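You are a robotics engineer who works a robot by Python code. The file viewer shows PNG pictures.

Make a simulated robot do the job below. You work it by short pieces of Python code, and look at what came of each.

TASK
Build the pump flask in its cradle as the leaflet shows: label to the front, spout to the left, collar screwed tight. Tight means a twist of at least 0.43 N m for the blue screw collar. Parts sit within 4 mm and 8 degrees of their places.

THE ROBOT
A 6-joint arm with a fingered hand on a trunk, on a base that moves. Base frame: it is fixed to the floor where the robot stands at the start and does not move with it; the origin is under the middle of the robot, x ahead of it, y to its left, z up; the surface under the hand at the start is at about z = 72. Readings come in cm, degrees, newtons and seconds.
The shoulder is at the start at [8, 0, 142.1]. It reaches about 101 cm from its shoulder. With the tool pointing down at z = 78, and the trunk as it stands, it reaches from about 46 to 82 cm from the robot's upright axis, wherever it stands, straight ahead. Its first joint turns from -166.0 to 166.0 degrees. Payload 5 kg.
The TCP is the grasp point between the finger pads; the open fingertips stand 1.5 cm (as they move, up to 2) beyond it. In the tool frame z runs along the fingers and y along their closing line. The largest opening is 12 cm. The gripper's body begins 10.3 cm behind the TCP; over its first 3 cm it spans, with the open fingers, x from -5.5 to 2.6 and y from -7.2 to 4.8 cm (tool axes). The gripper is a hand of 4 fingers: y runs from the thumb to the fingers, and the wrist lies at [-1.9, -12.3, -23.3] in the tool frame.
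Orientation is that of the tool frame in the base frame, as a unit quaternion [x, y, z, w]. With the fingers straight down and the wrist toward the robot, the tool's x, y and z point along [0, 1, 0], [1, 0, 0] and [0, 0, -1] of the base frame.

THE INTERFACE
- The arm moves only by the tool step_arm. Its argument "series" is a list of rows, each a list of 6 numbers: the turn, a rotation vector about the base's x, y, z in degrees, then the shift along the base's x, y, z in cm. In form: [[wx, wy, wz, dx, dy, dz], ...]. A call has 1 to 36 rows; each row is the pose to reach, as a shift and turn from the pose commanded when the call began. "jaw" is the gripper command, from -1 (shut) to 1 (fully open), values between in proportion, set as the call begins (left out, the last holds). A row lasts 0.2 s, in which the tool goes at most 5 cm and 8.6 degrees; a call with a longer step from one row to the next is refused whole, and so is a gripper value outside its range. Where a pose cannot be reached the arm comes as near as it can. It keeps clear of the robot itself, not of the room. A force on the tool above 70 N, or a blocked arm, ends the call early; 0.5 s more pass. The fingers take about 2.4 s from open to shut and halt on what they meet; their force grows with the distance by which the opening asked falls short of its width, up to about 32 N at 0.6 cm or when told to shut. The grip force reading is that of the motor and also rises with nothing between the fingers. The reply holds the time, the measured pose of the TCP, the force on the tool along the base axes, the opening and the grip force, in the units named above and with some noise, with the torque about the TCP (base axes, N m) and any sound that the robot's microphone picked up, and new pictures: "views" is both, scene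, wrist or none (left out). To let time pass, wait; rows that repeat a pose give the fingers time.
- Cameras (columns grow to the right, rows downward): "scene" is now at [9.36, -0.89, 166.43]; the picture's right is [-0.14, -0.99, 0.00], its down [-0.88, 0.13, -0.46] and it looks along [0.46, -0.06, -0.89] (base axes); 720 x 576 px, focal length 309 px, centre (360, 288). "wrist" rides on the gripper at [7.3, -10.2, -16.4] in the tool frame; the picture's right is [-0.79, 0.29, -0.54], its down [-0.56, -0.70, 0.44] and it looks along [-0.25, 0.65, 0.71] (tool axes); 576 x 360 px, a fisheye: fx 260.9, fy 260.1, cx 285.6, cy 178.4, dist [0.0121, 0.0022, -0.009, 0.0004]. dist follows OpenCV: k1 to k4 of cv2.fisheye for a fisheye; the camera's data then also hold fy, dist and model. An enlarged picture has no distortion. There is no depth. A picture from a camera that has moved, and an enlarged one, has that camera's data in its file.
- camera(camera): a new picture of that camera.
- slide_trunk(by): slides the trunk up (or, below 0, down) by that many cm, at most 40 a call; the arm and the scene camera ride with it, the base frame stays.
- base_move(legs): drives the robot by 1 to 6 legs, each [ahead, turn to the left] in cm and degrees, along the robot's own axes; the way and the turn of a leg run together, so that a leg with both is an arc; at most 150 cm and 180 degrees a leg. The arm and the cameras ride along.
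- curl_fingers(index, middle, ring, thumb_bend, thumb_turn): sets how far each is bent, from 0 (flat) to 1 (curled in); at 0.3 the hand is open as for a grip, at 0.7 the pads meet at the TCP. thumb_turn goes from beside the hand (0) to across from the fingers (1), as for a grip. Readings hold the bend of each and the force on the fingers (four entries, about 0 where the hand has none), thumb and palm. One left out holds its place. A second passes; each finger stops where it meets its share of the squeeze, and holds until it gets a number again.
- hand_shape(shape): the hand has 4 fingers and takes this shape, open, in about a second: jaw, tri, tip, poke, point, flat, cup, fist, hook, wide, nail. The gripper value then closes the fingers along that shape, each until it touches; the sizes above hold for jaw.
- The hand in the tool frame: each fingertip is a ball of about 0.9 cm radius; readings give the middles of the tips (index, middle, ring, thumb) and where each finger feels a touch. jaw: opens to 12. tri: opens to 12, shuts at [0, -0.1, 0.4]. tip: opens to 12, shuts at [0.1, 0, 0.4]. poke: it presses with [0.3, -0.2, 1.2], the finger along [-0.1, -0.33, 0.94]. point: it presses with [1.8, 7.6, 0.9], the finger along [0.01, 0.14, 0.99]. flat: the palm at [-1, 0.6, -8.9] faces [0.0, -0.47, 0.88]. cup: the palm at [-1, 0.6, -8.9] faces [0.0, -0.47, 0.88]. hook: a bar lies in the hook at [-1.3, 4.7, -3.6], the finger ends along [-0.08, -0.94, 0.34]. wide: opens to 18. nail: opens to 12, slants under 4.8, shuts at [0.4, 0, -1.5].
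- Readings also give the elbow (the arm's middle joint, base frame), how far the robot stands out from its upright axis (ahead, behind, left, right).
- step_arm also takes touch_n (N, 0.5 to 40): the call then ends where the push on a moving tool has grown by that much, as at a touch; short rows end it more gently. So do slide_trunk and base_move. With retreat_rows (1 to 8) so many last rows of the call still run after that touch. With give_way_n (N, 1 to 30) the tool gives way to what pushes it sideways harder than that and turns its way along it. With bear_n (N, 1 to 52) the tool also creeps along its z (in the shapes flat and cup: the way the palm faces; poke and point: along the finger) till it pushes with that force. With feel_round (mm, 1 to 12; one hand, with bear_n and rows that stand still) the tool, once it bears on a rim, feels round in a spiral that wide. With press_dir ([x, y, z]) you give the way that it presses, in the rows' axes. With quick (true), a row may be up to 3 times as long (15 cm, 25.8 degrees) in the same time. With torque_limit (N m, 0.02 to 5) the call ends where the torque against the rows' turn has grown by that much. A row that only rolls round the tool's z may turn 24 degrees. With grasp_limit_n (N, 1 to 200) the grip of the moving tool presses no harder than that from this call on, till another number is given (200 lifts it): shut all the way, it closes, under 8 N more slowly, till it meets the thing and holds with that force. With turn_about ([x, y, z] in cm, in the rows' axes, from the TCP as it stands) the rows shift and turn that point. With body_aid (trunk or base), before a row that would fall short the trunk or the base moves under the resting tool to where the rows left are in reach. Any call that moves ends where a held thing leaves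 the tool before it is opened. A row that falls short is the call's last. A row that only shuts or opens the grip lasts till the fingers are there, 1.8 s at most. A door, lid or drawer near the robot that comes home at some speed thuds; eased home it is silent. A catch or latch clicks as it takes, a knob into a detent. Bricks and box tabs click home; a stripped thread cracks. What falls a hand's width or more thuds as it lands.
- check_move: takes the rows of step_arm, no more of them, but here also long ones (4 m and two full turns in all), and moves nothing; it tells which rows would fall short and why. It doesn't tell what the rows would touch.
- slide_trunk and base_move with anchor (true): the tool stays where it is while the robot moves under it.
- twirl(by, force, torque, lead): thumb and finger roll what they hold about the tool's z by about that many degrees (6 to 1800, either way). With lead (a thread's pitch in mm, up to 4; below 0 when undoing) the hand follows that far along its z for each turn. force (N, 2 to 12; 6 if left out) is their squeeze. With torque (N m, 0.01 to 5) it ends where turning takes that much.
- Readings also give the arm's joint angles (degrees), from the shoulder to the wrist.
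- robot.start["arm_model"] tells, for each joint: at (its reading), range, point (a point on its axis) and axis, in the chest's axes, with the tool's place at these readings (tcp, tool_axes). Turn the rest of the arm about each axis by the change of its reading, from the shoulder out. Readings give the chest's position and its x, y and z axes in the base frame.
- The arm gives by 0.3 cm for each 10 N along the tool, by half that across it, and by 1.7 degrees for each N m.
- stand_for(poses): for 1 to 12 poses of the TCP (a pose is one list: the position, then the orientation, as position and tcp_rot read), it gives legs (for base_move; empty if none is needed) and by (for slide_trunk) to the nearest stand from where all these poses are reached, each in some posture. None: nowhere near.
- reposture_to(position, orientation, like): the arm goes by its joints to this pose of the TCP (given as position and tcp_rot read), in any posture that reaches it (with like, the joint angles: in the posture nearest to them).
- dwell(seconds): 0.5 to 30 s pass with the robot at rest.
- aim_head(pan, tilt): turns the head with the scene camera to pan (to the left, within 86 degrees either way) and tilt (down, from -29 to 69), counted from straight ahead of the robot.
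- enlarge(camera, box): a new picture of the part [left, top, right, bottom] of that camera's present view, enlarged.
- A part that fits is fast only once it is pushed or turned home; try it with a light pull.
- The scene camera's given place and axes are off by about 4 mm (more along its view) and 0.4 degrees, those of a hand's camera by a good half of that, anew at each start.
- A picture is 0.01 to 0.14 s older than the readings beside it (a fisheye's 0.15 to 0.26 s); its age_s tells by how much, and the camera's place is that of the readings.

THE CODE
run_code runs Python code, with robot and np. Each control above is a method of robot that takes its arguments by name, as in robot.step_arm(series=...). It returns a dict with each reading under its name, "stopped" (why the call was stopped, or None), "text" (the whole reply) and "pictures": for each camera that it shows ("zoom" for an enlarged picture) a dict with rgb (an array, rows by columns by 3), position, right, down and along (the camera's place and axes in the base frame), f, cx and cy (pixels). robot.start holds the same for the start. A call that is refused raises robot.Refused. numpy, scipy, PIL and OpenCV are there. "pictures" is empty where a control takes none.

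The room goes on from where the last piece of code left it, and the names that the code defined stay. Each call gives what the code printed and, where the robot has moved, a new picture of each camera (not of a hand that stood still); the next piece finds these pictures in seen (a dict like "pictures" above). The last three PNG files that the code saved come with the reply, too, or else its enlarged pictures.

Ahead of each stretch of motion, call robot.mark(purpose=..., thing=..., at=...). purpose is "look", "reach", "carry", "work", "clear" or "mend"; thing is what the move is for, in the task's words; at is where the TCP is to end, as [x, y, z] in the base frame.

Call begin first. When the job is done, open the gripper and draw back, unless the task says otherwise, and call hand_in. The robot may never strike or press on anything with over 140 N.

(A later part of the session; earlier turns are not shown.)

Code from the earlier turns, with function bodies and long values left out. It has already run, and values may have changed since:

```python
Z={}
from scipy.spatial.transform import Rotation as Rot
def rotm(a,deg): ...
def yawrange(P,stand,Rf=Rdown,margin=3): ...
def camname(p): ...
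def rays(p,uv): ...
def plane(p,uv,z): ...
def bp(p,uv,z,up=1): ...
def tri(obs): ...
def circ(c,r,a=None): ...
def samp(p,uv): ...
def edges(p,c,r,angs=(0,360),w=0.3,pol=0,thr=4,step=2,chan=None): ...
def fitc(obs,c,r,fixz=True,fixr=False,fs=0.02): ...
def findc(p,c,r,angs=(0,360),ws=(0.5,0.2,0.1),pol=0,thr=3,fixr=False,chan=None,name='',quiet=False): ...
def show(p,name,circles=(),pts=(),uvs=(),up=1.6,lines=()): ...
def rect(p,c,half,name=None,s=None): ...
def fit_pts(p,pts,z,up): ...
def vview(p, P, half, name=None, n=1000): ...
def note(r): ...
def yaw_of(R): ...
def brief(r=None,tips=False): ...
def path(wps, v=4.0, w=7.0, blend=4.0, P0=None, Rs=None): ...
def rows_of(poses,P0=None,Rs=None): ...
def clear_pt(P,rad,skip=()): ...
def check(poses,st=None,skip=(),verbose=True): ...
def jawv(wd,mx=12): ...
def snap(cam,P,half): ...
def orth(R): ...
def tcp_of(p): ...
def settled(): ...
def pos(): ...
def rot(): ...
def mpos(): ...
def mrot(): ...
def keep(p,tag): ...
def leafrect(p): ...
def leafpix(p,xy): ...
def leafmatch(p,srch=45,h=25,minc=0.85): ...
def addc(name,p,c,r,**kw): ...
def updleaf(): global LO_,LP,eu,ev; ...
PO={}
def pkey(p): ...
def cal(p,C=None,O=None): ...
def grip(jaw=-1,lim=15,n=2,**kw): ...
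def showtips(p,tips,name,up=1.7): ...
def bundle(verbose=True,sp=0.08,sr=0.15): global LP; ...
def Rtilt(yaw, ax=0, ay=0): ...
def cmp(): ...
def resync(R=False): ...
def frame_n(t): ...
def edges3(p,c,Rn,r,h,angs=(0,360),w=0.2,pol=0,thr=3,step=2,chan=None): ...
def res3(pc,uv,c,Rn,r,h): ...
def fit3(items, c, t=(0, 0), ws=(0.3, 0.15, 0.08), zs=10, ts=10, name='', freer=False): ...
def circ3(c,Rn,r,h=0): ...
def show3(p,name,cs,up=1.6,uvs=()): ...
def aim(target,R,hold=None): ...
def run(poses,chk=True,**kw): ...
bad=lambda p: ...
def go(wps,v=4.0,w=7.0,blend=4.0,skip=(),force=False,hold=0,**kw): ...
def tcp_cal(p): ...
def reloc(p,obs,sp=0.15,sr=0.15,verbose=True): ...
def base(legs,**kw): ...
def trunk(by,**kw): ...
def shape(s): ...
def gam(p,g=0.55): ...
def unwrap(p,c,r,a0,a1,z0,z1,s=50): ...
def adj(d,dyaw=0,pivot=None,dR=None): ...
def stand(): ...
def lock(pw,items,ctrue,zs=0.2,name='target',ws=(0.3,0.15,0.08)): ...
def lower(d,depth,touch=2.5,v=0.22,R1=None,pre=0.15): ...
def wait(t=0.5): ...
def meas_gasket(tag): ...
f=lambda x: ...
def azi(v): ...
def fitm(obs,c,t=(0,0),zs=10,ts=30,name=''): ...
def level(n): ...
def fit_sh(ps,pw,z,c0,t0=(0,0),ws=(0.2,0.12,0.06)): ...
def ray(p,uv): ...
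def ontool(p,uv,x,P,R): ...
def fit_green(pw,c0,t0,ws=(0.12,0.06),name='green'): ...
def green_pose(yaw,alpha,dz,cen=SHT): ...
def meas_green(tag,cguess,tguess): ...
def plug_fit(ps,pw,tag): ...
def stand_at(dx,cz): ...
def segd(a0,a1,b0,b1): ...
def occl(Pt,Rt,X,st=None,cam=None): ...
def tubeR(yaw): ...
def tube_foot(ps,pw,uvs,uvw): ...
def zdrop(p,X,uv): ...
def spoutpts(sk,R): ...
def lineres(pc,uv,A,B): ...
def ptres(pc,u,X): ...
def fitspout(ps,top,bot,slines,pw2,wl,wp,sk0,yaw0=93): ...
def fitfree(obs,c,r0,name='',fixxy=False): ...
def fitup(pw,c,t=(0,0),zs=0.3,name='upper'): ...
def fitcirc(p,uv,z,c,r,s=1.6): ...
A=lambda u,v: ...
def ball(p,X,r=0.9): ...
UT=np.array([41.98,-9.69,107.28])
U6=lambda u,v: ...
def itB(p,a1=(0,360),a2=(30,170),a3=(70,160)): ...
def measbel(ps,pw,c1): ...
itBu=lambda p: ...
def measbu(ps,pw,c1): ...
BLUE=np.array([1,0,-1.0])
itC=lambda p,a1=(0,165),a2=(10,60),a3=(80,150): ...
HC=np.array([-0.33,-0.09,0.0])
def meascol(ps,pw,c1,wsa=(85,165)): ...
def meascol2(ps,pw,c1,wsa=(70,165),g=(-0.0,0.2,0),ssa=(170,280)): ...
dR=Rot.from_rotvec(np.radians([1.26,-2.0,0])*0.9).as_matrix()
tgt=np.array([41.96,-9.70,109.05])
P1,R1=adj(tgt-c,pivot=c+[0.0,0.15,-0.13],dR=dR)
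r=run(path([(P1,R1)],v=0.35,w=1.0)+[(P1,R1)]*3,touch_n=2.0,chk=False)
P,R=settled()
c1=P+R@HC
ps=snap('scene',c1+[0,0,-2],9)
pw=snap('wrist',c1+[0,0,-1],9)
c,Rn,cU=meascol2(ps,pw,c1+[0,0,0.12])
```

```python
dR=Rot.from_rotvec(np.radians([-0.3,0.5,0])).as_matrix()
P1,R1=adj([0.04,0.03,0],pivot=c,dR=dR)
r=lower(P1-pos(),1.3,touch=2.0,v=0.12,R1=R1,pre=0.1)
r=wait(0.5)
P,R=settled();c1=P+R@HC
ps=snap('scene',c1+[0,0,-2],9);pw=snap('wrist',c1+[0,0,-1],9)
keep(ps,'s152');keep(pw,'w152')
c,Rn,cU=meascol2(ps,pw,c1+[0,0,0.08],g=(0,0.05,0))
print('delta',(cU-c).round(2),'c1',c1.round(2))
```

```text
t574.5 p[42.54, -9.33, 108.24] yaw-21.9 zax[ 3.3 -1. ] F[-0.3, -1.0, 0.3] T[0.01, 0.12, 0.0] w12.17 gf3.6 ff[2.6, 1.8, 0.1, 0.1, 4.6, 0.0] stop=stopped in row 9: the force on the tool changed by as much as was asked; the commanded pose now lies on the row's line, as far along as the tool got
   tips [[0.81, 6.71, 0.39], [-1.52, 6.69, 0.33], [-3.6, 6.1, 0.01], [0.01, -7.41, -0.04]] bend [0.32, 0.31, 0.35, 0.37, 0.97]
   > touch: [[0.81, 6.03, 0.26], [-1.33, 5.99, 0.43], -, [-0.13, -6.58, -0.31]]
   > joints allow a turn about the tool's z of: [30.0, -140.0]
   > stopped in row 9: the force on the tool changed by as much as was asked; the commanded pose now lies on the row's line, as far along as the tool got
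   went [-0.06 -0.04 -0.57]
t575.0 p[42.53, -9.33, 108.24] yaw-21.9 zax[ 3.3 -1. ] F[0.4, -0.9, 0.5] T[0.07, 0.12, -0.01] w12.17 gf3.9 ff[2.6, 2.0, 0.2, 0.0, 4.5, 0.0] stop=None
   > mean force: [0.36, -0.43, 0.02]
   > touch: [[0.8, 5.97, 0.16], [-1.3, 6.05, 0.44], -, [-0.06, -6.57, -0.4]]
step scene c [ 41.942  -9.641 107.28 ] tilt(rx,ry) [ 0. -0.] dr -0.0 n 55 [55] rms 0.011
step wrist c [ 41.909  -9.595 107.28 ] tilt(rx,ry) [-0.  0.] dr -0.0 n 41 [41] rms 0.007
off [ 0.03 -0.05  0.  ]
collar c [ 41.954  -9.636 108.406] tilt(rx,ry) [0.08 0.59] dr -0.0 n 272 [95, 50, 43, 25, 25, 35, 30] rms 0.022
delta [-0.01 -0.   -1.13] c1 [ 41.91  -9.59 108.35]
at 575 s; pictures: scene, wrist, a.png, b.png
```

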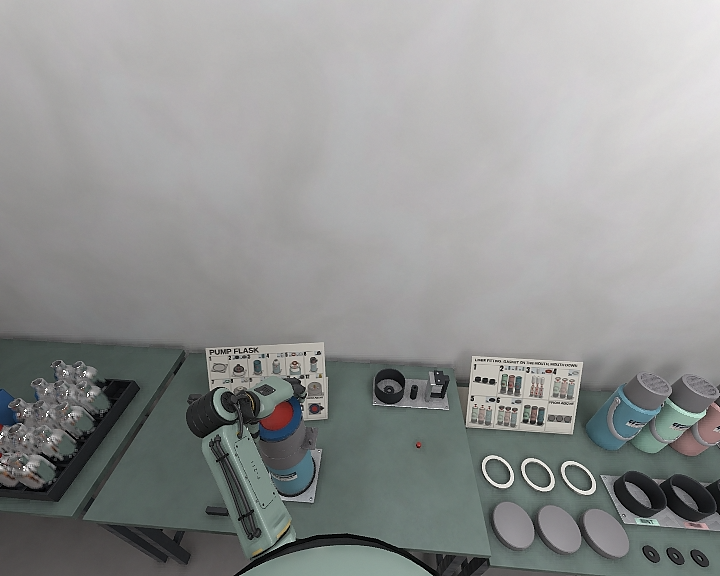

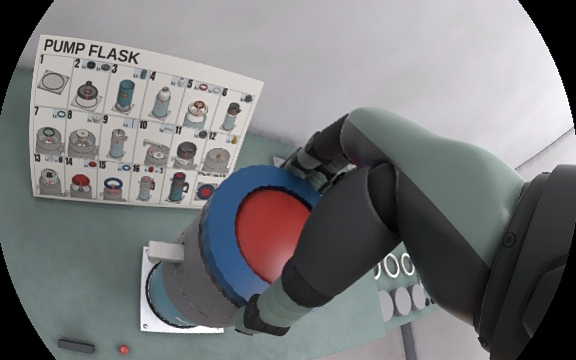

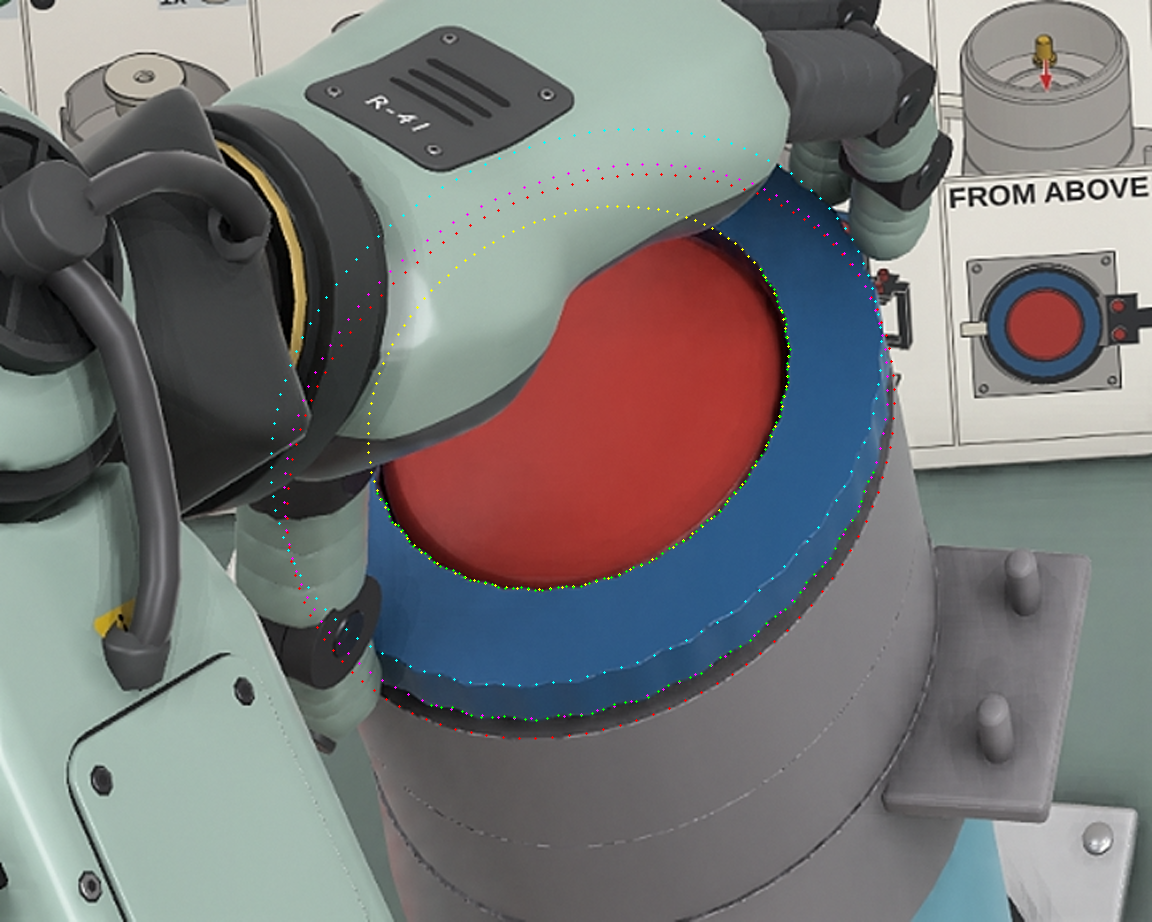

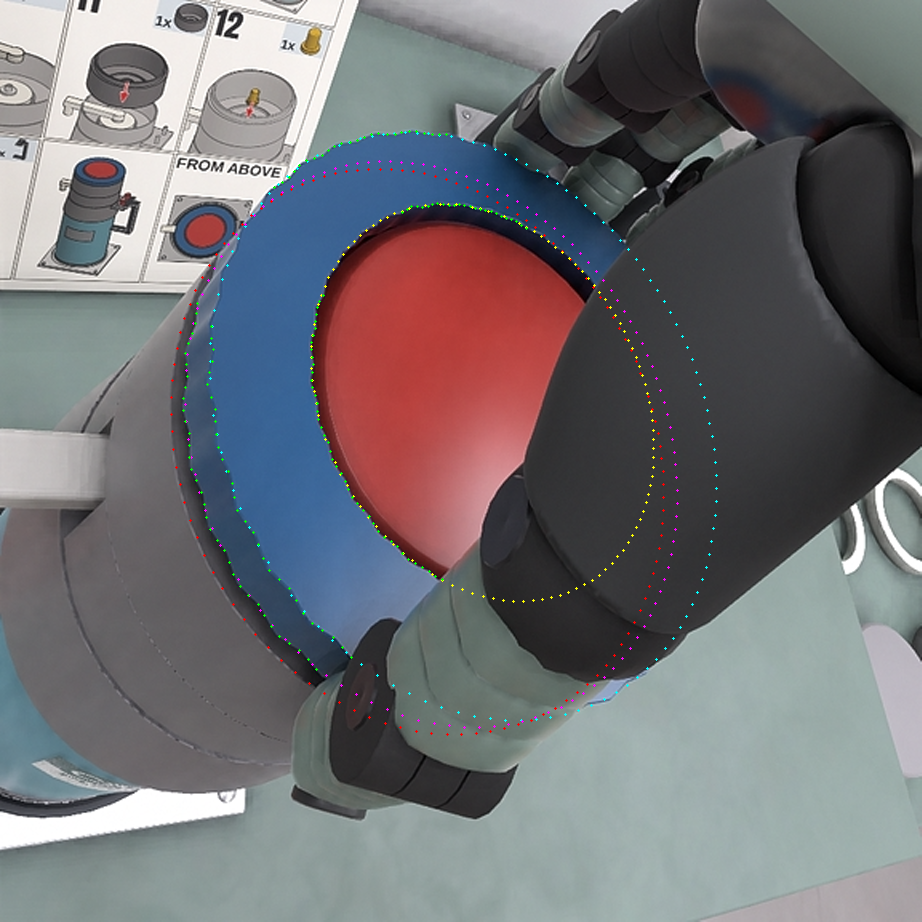

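```python
AXC=np.array([41.97,-9.66,108.0])
def arc(deg,step=8.0,dz=0.0,d=(0,0),ax=None):
    ax=AXC if ax is None else ax
    P0,R0=pos(),rot();n=int(np.ceil(abs(deg)/step))+1
    st=np.ones(n);st[0]=0.5;st[-1]=0.5
    s=np.cumsum(st)/st.sum()
    out=[]
    for x in s:
        Rz=rotm([0,0,1],deg*x);out.append((ax+Rz@(P0-ax)+np.array([d[0],d[1],dz])*x,Rz@R0))
    return out
resync()
print(pos(),yaw_of(rot()))
ps_=arc(112)
print(check(ps_,skip=('stack',)))
print(robot.check_move(series=rows_of(ps_))['text'][:300])
```

```text
[ 42.12084195  -9.32134789 108.36007239] -21.87611721051518
n 15 joint margin (np.float64(12.0), 14, [-0.0, 16.0, 0.0, 103.0, 40.0, -103.0, -59.0]) arm clear (np.float64(15.5), 11, 'palm', 'bracket') open-finger clear (np.float64(6.6), 14, 'spoutbar')
True
every row is in reach
fingertips at the last pose, as now bent (base frame): [[41.1, -3.0, 108.2], [43.4, -3.0, 108.2], [45.5, -3.6, 108.6], [41.9, -17.1, 107.8]]
at 575 s; pictures: scene, wrist
```

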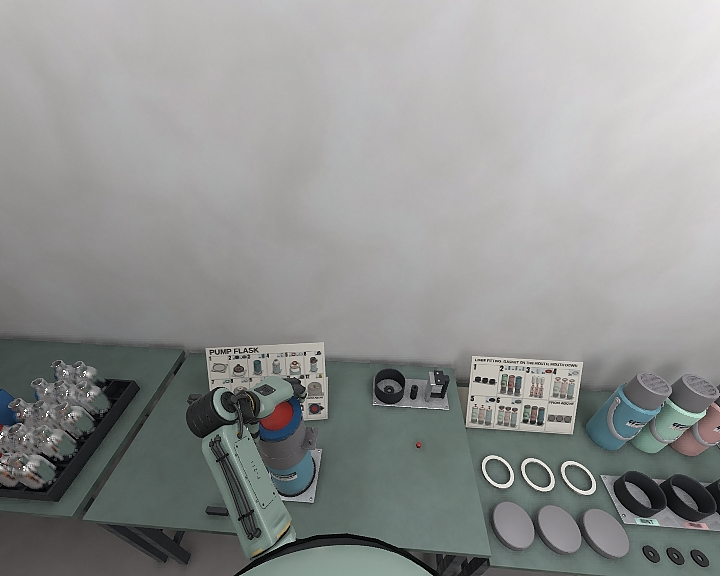

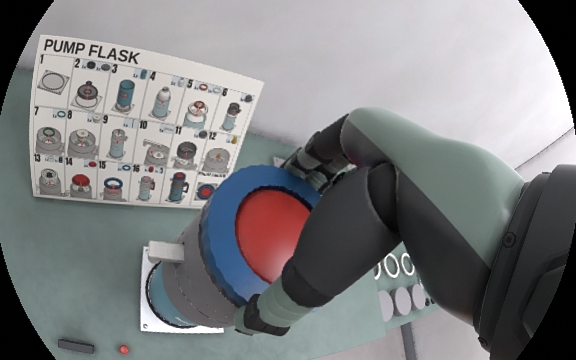

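```python
robot.mark(purpose='work',thing='blue screw collar',at=[float(x) for x in ps_[-1][0]])
r=run(ps_+[ps_[-1]]*2,chk=False,bear_n=2,torque_limit=0.2);brief(r,True)
P,R=settled();c1=P+R@HC;print(P.round(2),c1.round(2))
ps=snap('scene',c1+[0,0,-4],11);pw=snap('wrist',c1+[0,0,-1],9)
keep(ps,'s153');keep(pw,'w153')
PINS=np.array([[44.2,-17.92,99.3],[40.8,-18.14,99.3]])
show3(ps,'a.png',[circ(UT-[0,0,0.83],6.41),circ(c1,4.37),circ(c1,6.33),PINS])
show3(pw,'b.png',[circ(UT-[0,0,0.83],6.41),circ(c1,4.37),circ(c1,6.33),PINS])
```

```text
t576.5 p[42.4, -9.32, 108.28] yaw0.1 zax[ 3.8 -0.2] F[2.1, -1.6, 2.5] T[0.06, 0.03, -0.11] w12.24 gf3.4 ff[4.5, 1.7, 0.1, 0.0, 4.5, 0.0] stop=stopped in row 4: the torque grew by the amount asked; the commanded pose is now the measured one
   tips [[0.72, 6.8, 0.3], [-1.4, 6.65, 0.46], [-3.6, 6.1, 0.01], [-0.07, -7.48, 0.05]] bend [0.3, 0.32, 0.35, 0.37, 0.97]
   > touch: [[0.75, 5.98, 0.32], [-1.14, 5.92, 0.35], -, [-0.12, -6.57, -0.37]]
   > joints allow a turn about the tool's z of: [50.0, -120.0]
   > stopped in row 4: the torque grew by the amount asked; the commanded pose is now the measured one
[ 42.06  -9.31 108.28] [ 41.97  -9.64 108.28]
at 577 s; pictures: scene, wrist, a.png, b.png
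```

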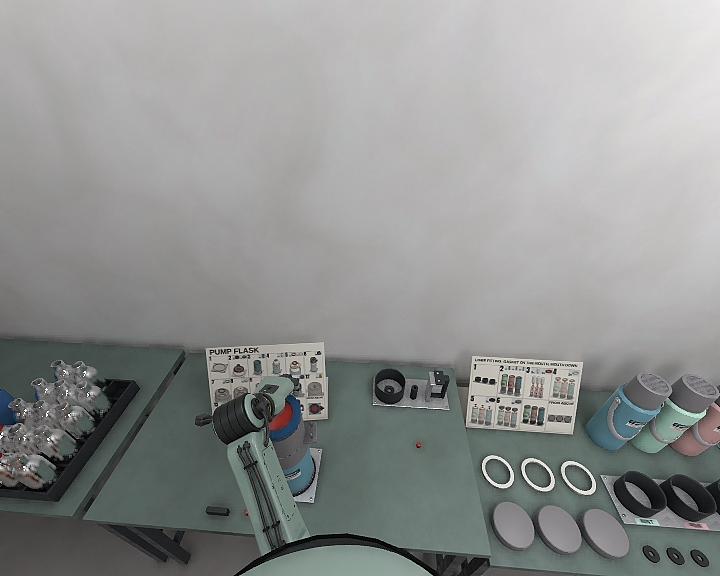

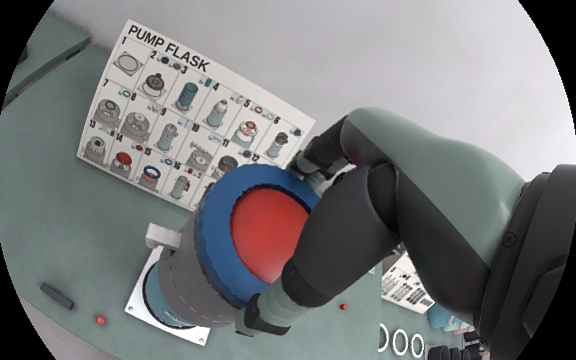

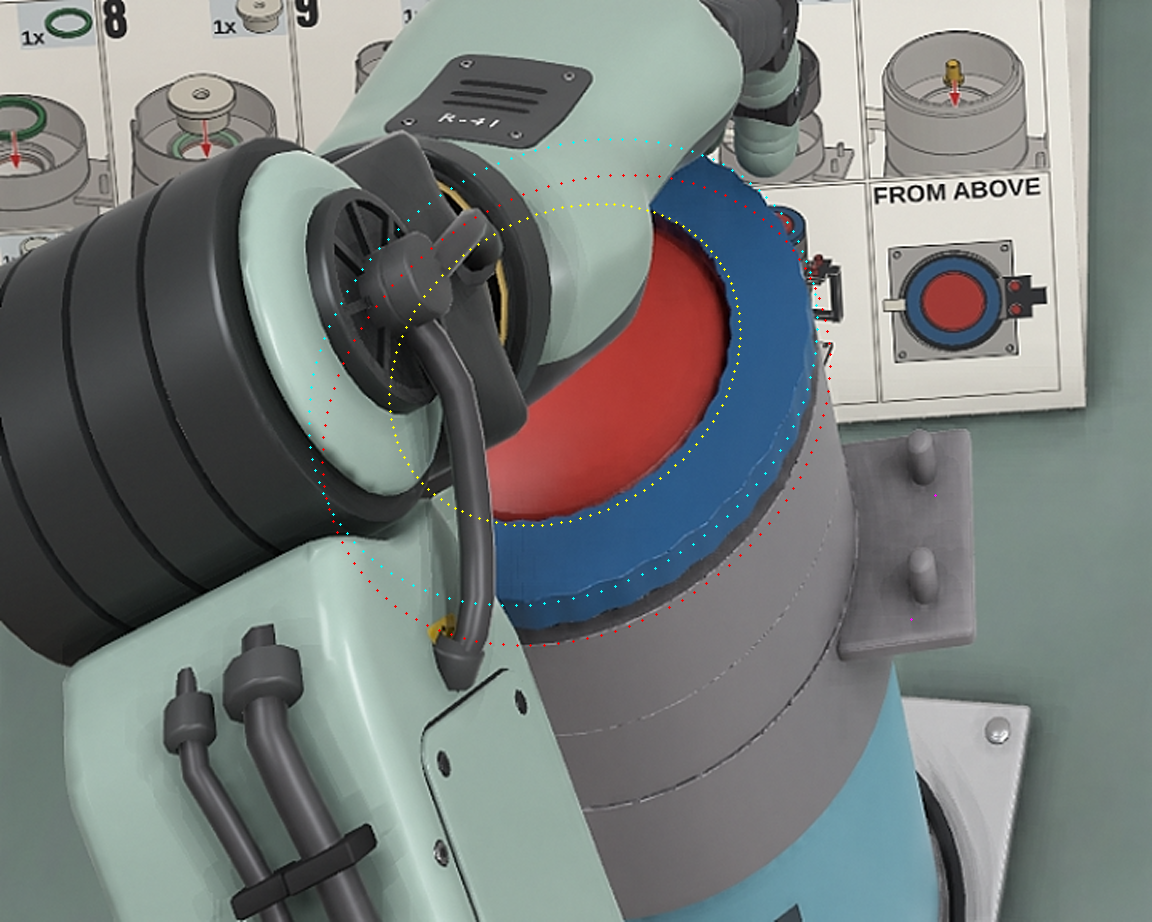

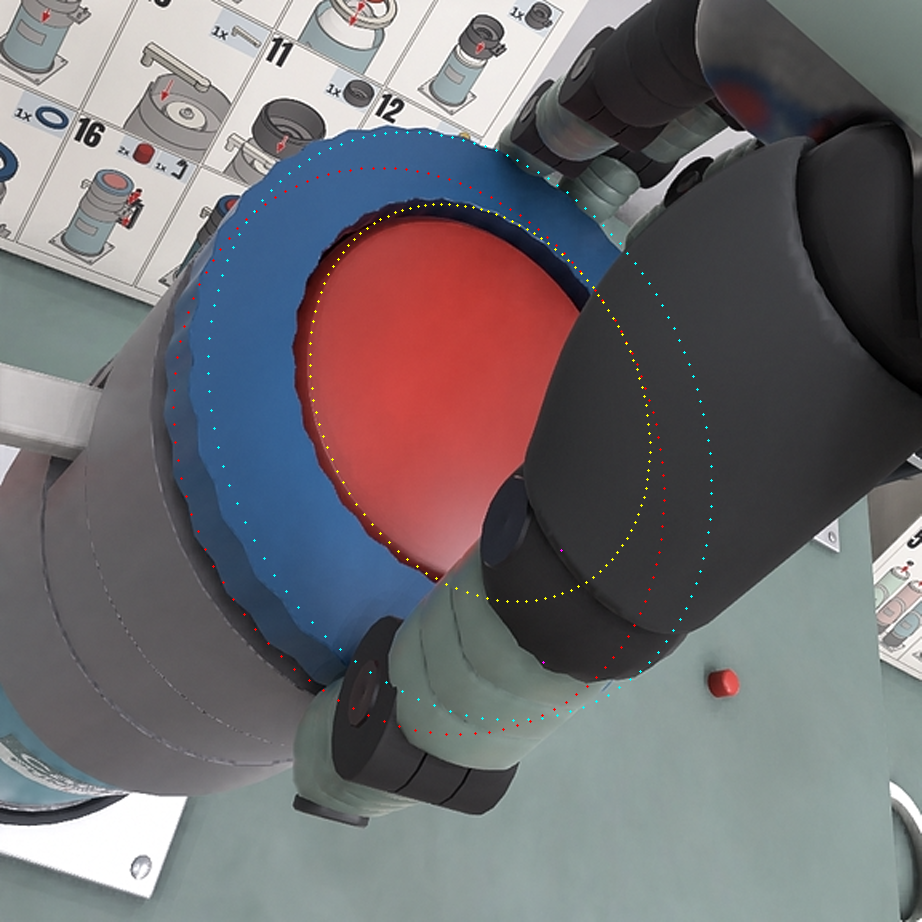

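```python
def pinang(p,uv,ax=(41.97,-9.66)):
    A=[bp(cal(p),np.array(u)/1.6,99.15) for u in uv]
    A=np.array(A).reshape(2,3);d=A[0]-A[1];m=A.mean(0)
    print('pins',A.round(2),'line',round(np.degrees(np.arctan2(d[1],d[0])),1),'azi',round(np.degrees(np.arctan2(m[1]-ax[1],m[0]-ax[0])),1),'r',np.hypot(m[0]-ax[0],m[1]-ax[1]).round(2))
pinang(Z['s150'],[(1040,609),(1012,754)])
pinang(Z['s152'],[(1021,561),(993,706)])
pinang(Z['s153'],[(919,439),(920,556)])
cU,_,E=fit3([(ps,6.41,-0.83,(190,280),1)],UT+[0,0.3,0],ws=(0.2,0.08,0.06),zs=0.003,ts=0.02,name='step scene')
p2=snap('scene',[42,-14,73],12);keep(p2,'s153b')
show3(ps,'a.png',[circ(cU-[0,0,0.83],6.41)],uvs=E);show3(p2,'b.png',[circ([41.97,-9.66,73],6.4)])
```

```text
pins [[ 43.59 -18.48  99.15]
 [ 40.26 -18.72  99.15]] line 4.0 azi -90.3 r 8.94
pins [[ 43.58 -18.48  99.15]
 [ 40.25 -18.72  99.15]] line 4.0 azi -90.3 r 8.94
pins [[ 45.2  -17.64  99.15]
 [ 41.98 -18.53  99.15]] line 15.4 azi -79.1 r 8.58
step scene c [ 41.952  -9.404 107.28 ] tilt(rx,ry) [0. 0.] dr -0.0 n 45 [45] rms 0.01
at 577 s; pictures: a.png, b.png
```

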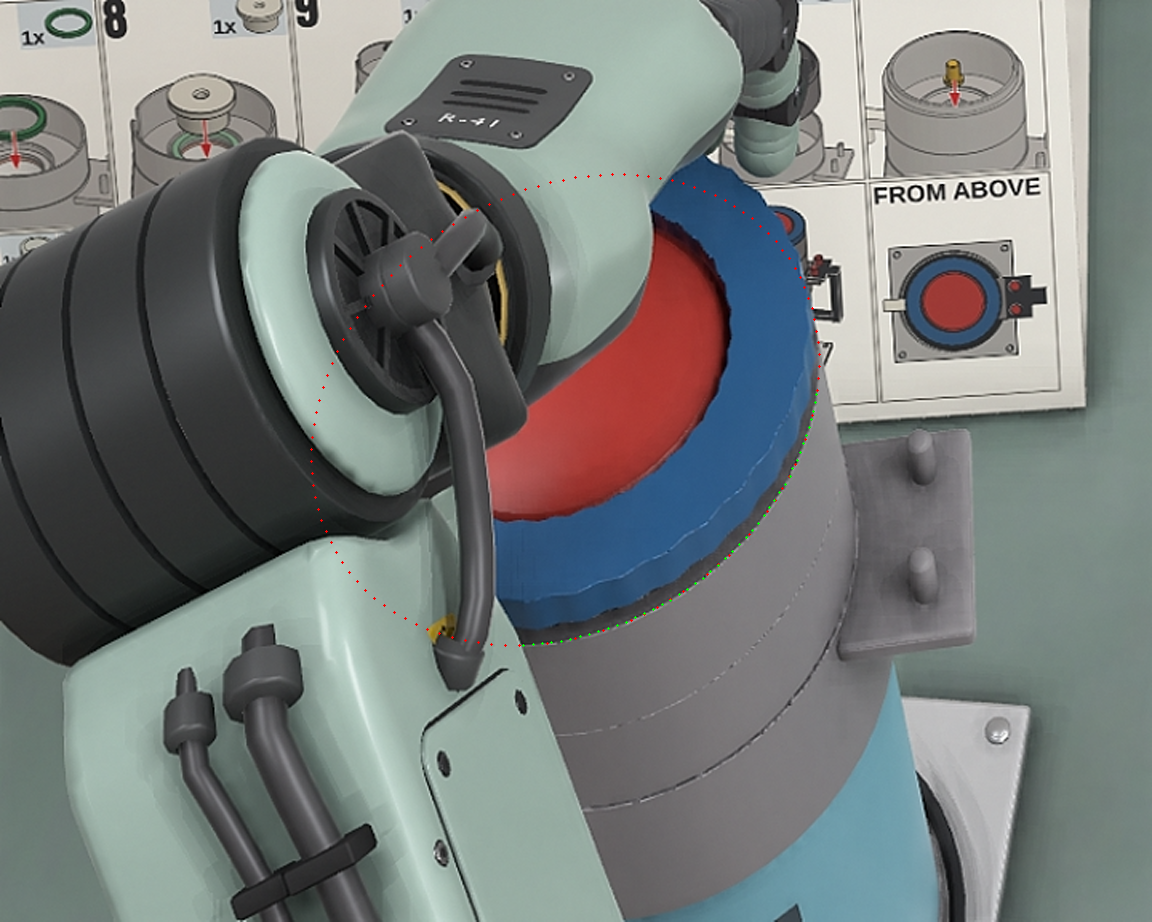

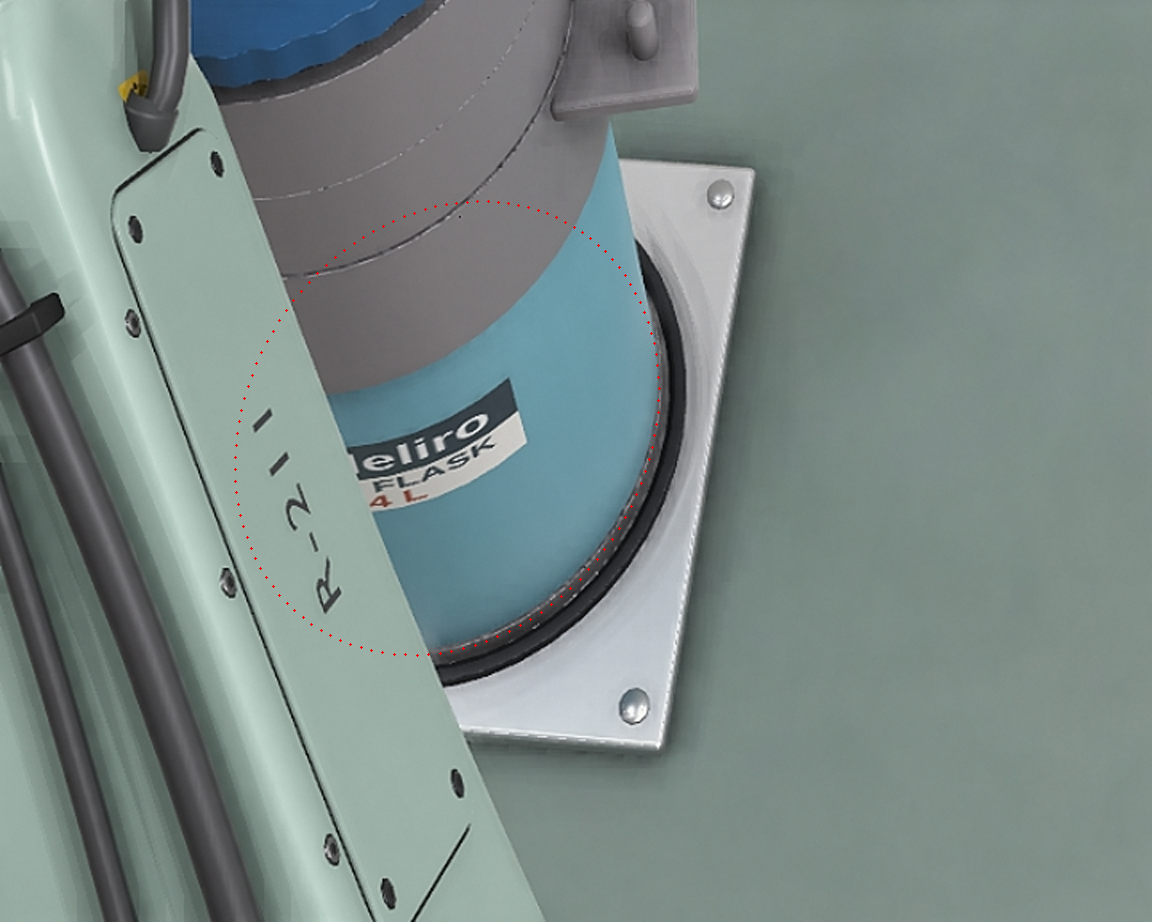

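```python
r=wait(0.6)
ps=snap('scene',c1+[0,0,-2],9);pw=snap('wrist',c1+[0,0,-1],9);keep(ps,'s154');keep(pw,'w154')
PO.clear()
cU,_,E=fit3([(ps,6.41,-0.83,(190,280),1)],UT+[0,0.25,0],ws=(0.15,0.08,0.06),zs=0.003,ts=0.02,name='step scene')
cw,_,Ew=fit3([(pw,6.41,-0.83,(85,175),1)],cU,ws=(0.2,0.08,0.06),zs=0.02,ts=0.05,name='step wrist')
off=cU-cw;PO[pkey(pw)]=np.r_[off,0,0,0];print(off.round(2))
its=[(ps,4.37,0,(170,320),-BLUE),(ps,6.33,-1.37,(190,270),BLUE),(pw,4.37,0,(97,185),-BLUE),(pw,4.37,0,(7,57),1),(pw,6.33,0,(32,82),BLUE),(pw,6.33,-1.37,(102,172),BLUE)]
c,Rn,E=fit3(its,[41.95,-9.4,108.35],ws=(0.3,0.2,0.12),name='collar')
# flute phase: radial residual of the inner top edge against azimuth
def flutes(p,c,Rn,r,h,angs,ch):
    uv=edges3(p,c,Rn,r,h,angs,0.15,0,chan=ch,step=0.5)
    X=np.array([plane(cal(p),u,c[2]+h) for u in uv]).reshape(-1,3)-c
    return np.degrees(np.arctan2(X[:,1],X[:,0]))%360,np.hypot(X[:,0],X[:,1])
import matplotlib
```

```text
t577.5 p[42.39, -9.35, 108.29] yaw0.1 zax[ 3.8 -0.2] F[1.2, -0.8, 1.4] T[0.01, 0.01, -0.09] w12.24 gf3.9 ff[4.6, 1.6, 0.0, 0.1, 4.8, 0.1] stop=None
   > mean force: [0.99, -0.42, 1.9]
   > touch: [[0.7, 6.06, 0.35], [-1.07, 5.89, 0.39], -, [-0.02, -6.6, -0.42]]
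step scene c [ 41.957  -9.433 107.28 ] tilt(rx,ry) [0. 0.] dr -0.0 n 45 [45] rms 0.008
step wrist c [ 41.847  -9.324 107.278] tilt(rx,ry) [-0. -0.] dr -0.0 n 41 [41] rms 0.012
[ 0.11 -0.11  0.  ]
collar c [ 41.983  -9.425 108.338] tilt(rx,ry) [-0.63  0.78] dr -0.0 n 218 [71, 40, 44, 25, 25, 35] rms 0.022
Traceback (most recent call last):
  File "code274", line 14, in <module>
    import matplotlib
ModuleNotFoundError: No module named 'matplotlib'
at 577 s; pictures: scene, wrist, 1486_zoom.png, 1488_zoom.png
```

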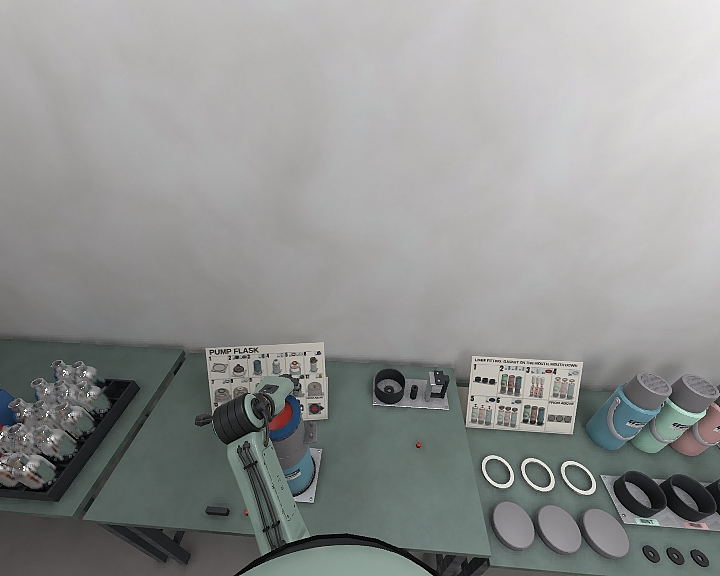

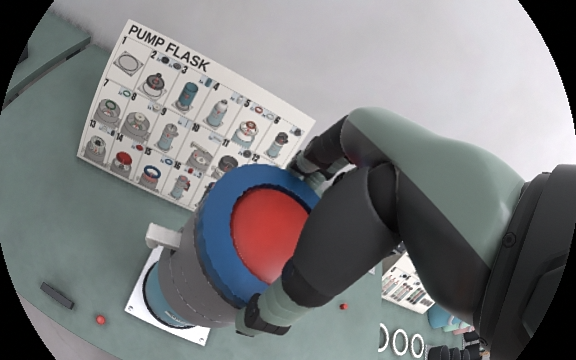

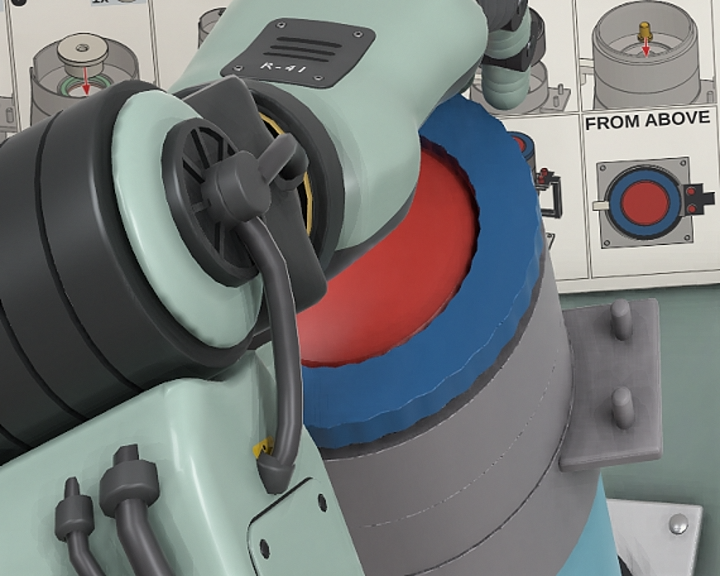

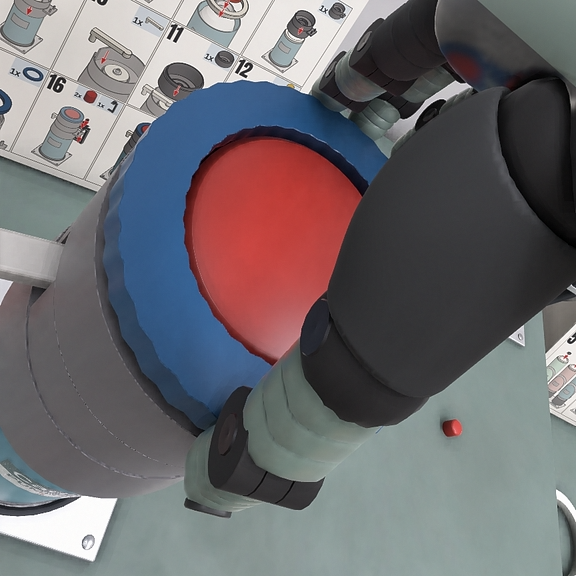

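```python
def phase(p,c,angs,r=6.33,h=-1.37,ch=BLUE):
    a,rr=flutes(p,c,np.eye(3),r,h,angs,ch)
    rr=rr-np.polyval(np.polyfit(a,rr,2),a);ok=np.abs(rr)<0.1;a=a[ok];rr=rr[ok]
    best=[]
    for n in range(16,60):
        z=(rr*np.exp(1j*n*np.radians(a))).mean();best.append((abs(z),n,np.degrees(np.angle(z))/n))
    best.sort(reverse=True);return [(round(b[0],3),b[1],round(b[2],2)) for b in best[:3]]
PO.clear()
for tag,cc in (('s150',[41.942,-9.644,110.304]),('s151',[41.924,-9.693,108.975]),('s152',[41.954,-9.636,108.406]),('s154',[41.983,-9.425,108.338])):
    print(tag,phase(Z[tag],np.array(cc),(190,270)),phase(Z[tag],np.array(cc),(170,300),4.37,0,-BLUE))
```

```text
s150 [(np.float64(0.017), 35, np.float64(3.35)), (np.float64(0.017), 36, np.float64(-0.33)), (np.float64(0.015), 34, np.float64(-3.35))] [(np.float64(0.011), 35, np.float64(3.33)), (np.float64(0.011), 36, np.float64(-0.2)), (np.float64(0.007), 34, np.float64(-3.49))]
s151 [(np.float64(0.02), 36, np.float64(-0.6)), (np.float64(0.019), 37, np.float64(-4.11)), (np.float64(0.018), 35, np.float64(3.11))] [(np.float64(0.014), 36, np.float64(-0.62)), (np.float64(0.012), 37, np.float64(-4.0)), (np.float64(0.01), 35, np.float64(2.9))]
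s152 [(np.float64(0.02), 36, np.float64(-0.52)), (np.float64(0.019), 35, np.float64(3.18)), (np.float64(0.018), 37, np.float64(-4.02))] [(np.float64(0.013), 36, np.float64(-0.49)), (np.float64(0.011), 35, np.float64(3.07)), (np.float64(0.01), 37, np.float64(-3.83))]
s154 [(np.float64(0.019), 36, np.float64(4.07)), (np.float64(0.019), 35, np.float64(-2.41)), (np.float64(0.017), 37, np.float64(0.46))] [(np.float64(0.014), 36, np.float64(4.18)), (np.float64(0.013), 35, np.float64(-2.44)), (np.float64(0.009), 37, np.float64(0.77))]
at 577 s; pictures: none, as the robot has not moved
```

```python
resync()
ps_=arc(-36,step=5,d=(0.07,-0.28),ax=np.array([41.87,-9.31,108]))
print(check(ps_,skip=('stack',)))
robot.mark(purpose='work',thing='blue screw collar',at=[float(x) for x in ps_[-1][0]])
r=run(ps_+[ps_[-1]]*3,chk=False,bear_n=3,torque_limit=0.4);brief(r,True)
P,R=settled();c1=P+R@HC;print(P.round(2),c1.round(2))
ps=snap('scene',c1+[0,0,-3],10);pw=snap('wrist',c1+[0,0,-1],9)
keep(ps,'s155');keep(pw,'w155')
cU,_,E=fit3([(ps,6.41,-0.83,(170,280),1)],UT+[0,0.1,0],ws=(0.2,0.08,0.06),zs=0.003,ts=0.02,name='step scene')
c,Rn,E=fit3([(ps,4.37,0,(130,320),-BLUE),(ps,6.33,-1.37,(170,270),BLUE)],[cU[0],cU[1],108.3],ws=(0.3,0.2,0.12),name='collar')
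print(phase(ps,c,(190,270)))
show3(ps,'a.png',[circ(cU-[0,0,0.83],6.41),circ3(c,Rn,4.37,0)])
show3(pw,'b.png',[circ(UT-[0,0,0.83],6.41),circ(c1,4.37),circ(c1,6.33)])
```

```text
n 9 joint margin (np.float64(7.2), 8, [-31.0, 14.0, 0.0, 106.0, -43.0, -108.0, 65.0]) arm clear (np.float64(15.4), 8, 'palm', 'spoutbar') open-finger clear (np.float64(7.6), 8, 'spoutbar')
True
t580.1 p[42.27, -9.73, 108.3] yaw-35.8 zax[ 3.1 -2.6] F[-0.4, -0.3, 4.6] T[-0.02, -0.03, 0.05] w12.16 gf3.3 ff[4.5, 1.2, 0.0, 0.1, 5.6, 0.0] stop=None
   tips [[0.8, 6.78, 0.42], [-1.41, 6.58, 0.55], [-3.6, 6.1, 0.01], [0.06, -7.46, 0.01]] bend [0.3, 0.32, 0.35, 0.37, 0.97]
   > mean force: [0.59, -0.35, 2.47]
   > touch: [[0.82, 6.09, 0.29], [-1.27, 5.88, 0.37], -, [0.13, -6.65, -0.37]]
   > joints allow a turn about the tool's z of: [10.0, -150.0]
[ 41.94  -9.69 108.32] [ 41.68  -9.91 108.31]
step scene c [ 42.005  -9.542 107.28 ] tilt(rx,ry) [ 0. -0.] dr -0.0 n 55 [55] rms 0.009
collar c [ 42.064  -9.504 108.303] tilt(rx,ry) [-0.    0.08] dr -0.0 n 136 [95, 50] rms 0.021
[(np.float64(0.019), 36, np.float64(-1.56)), (np.float64(0.018), 35, np.float64(2.09)), (np.float64(0.018), 37, np.float64(4.71))]
at 580 s; pictures: scene, wrist, a.png, b.png
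```

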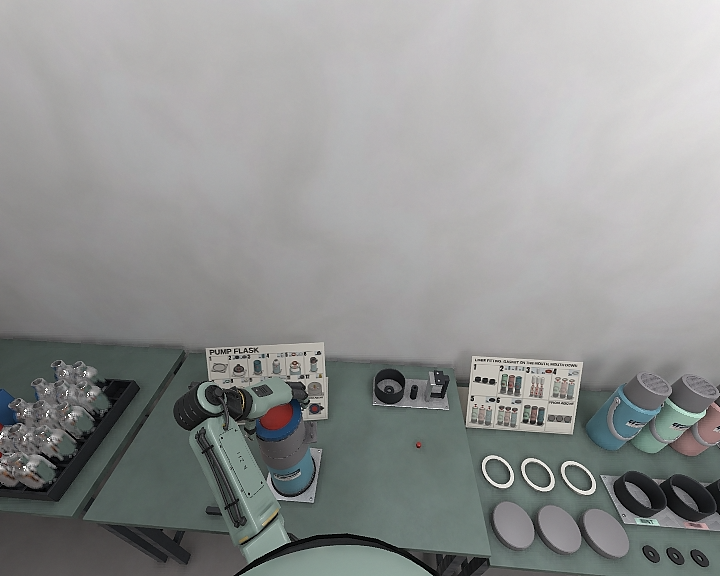

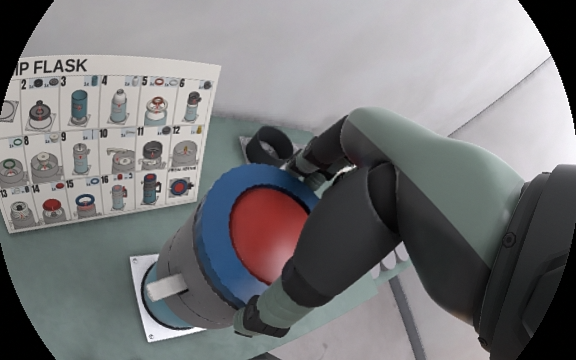

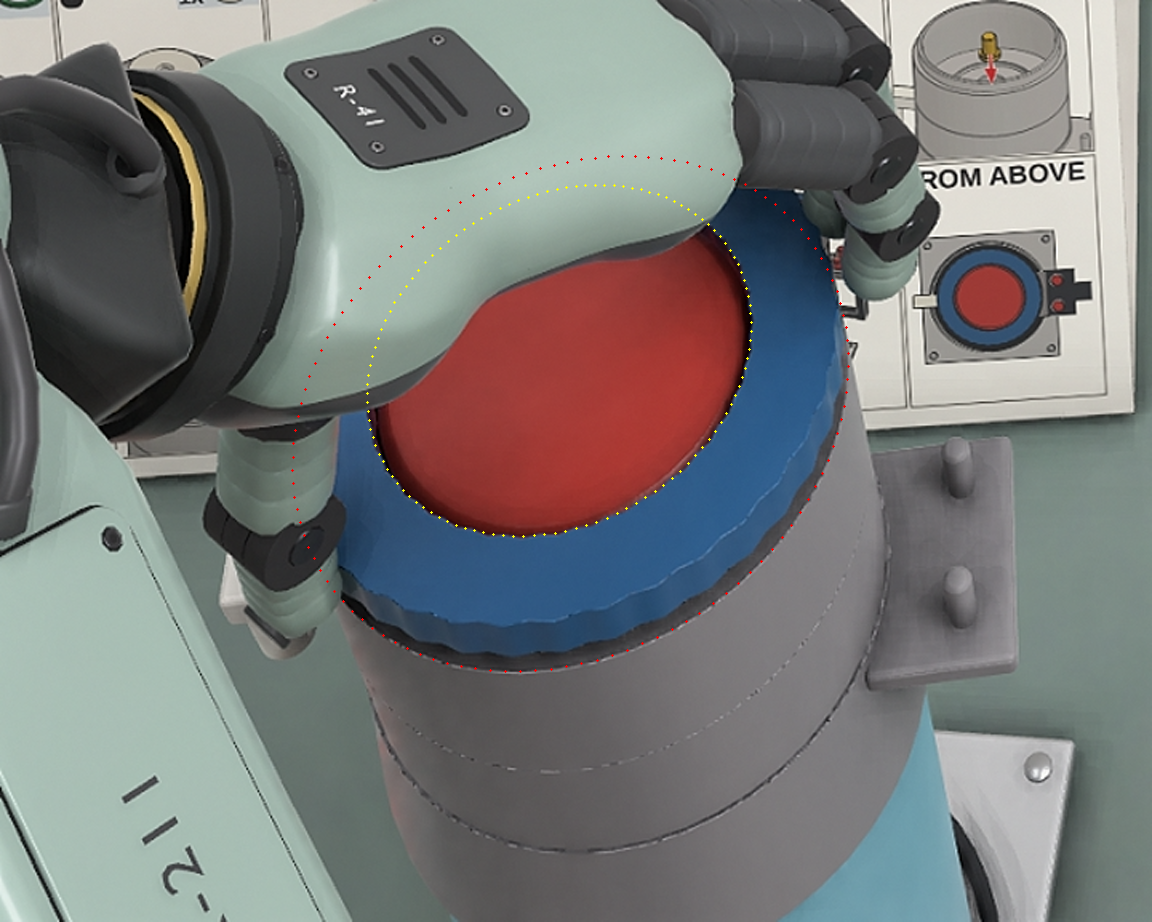

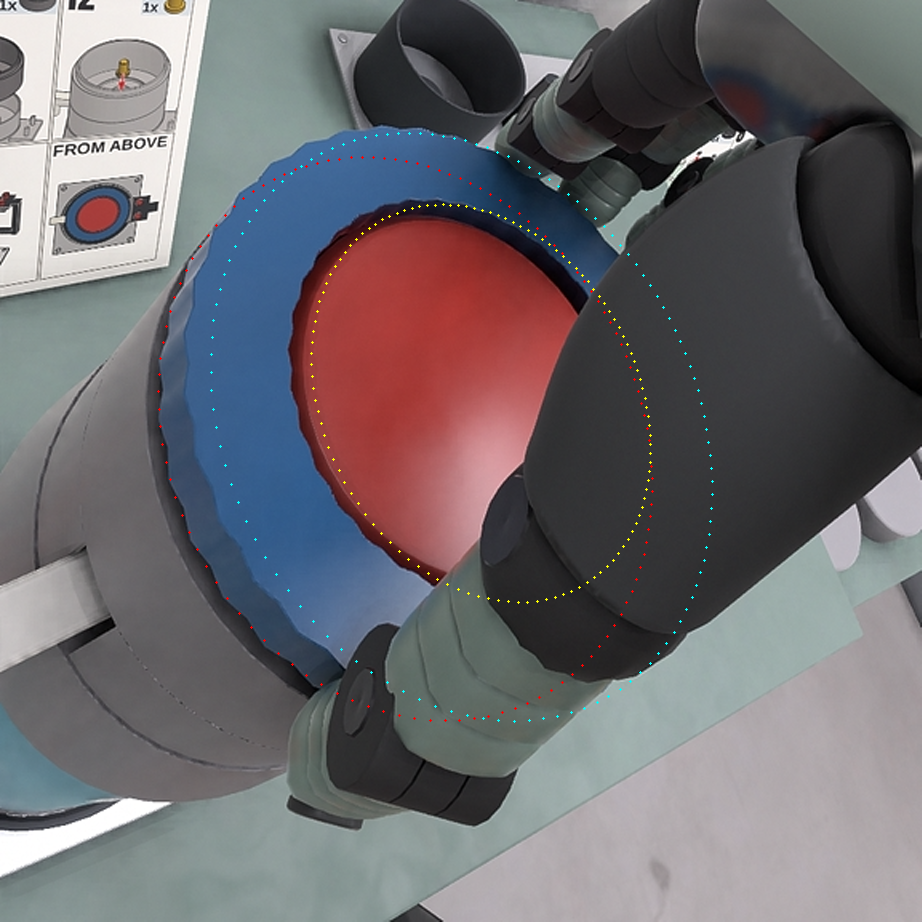

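```python
HC2=np.array([-0.25,-0.15,0.0])
def colpose(yaw,ax,z,tilt=2.0):
    R=Rtilt(yaw,tilt);o=R@HC2
    return np.array([ax[0]-o[0],ax[1]-o[1],z]),R
def swing(y0,y1,ax,z0,z1,step=8.3,tilt=2.0):
    n=int(np.ceil(abs(y1-y0)/step))+1
    st=np.ones(n);st[0]=0.5;st[-1]=0.5;s=np.cumsum(st)/st.sum()
    return [colpose(y0+(y1-y0)*x,ax,z0+(z1-z0)*x,tilt) for x in s]
resync()
AXP=np.array([41.95,-9.52])
y0=yaw_of(rot())
ps_=swing(y0,100,AXP,108.3,108.05,step=8.0)
# blend from the present pose
P0,R0=pos(),rot();Pa,Ra=colpose(y0,AXP,108.3)
dv=Rot.from_matrix(Ra.T@R0).as_rotvec();dp=P0-Pa
ps_=[(P+dp*max(0,1-(i+1)/5),R@Rot.from_rotvec(dv*max(0,1-(i+1)/5)).as_matrix()) for i,(P,R) in enumerate(ps_)]
print(check(ps_,skip=('stack',)))
robot.mark(purpose='reach',thing='blue screw collar',at=[float(x) for x in ps_[-1][0]])
r=run([(P0,R0)]*2+ps_+[ps_[-1]]*2,jaw=jawv(14.4,18),grasp_limit_n=200);brief(r,True)
P,R=settled();print(P.round(2))
ps=snap('scene',[42,-10,105],10);pw=snap('wrist',[42,-9.6,107],9)
keep(ps,'s156');keep(pw,'w156')
show3(ps,'a.png',[circ([42,-9.55,106.45],6.41),circ([42,-9.55,108.3],4.37)])
show3(pw,'b.png',[circ([42,-9.55,106.45],6.41),circ([42,-9.55,108.3],4.37),circ([42,-9.55,108.3],6.33)])
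```

```text
n 19 joint margin (np.float64(7.6), 18, [-1.0, 19.0, 0.0, 98.0, 41.0, -107.0, -67.0]) arm clear (np.float64(15.4), 16, 'palm', 'bracket') open-finger clear (np.float64(6.1), 15, 'spoutbar')
True
t585.9 p[42.17, -9.42, 107.95] yaw100.2 zax[-0.1  2.2] F[-1.0, 0.3, 0.3] T[-0.04, -0.04, 0.0] w14.52 gf0.0 ff[0.0, 0.0, 0.1, 0.1, 0.0, 0.0] stop=None
   tips [[0.83, 8.02, -0.39], [-1.39, 8.19, -0.35], [-3.65, 8.2, -0.68], [-0.02, -8.19, -0.43]] bend [0.26, 0.25, 0.24, 0.0, 1.0]
   > mean force: [0.1, -0.17, 0.22]
   > joints allow a turn about the tool's z of: [150.0, -10.0]
[ 42.3   -9.79 107.89]
at 586 s; pictures: scene, wrist, a.png, b.png
```

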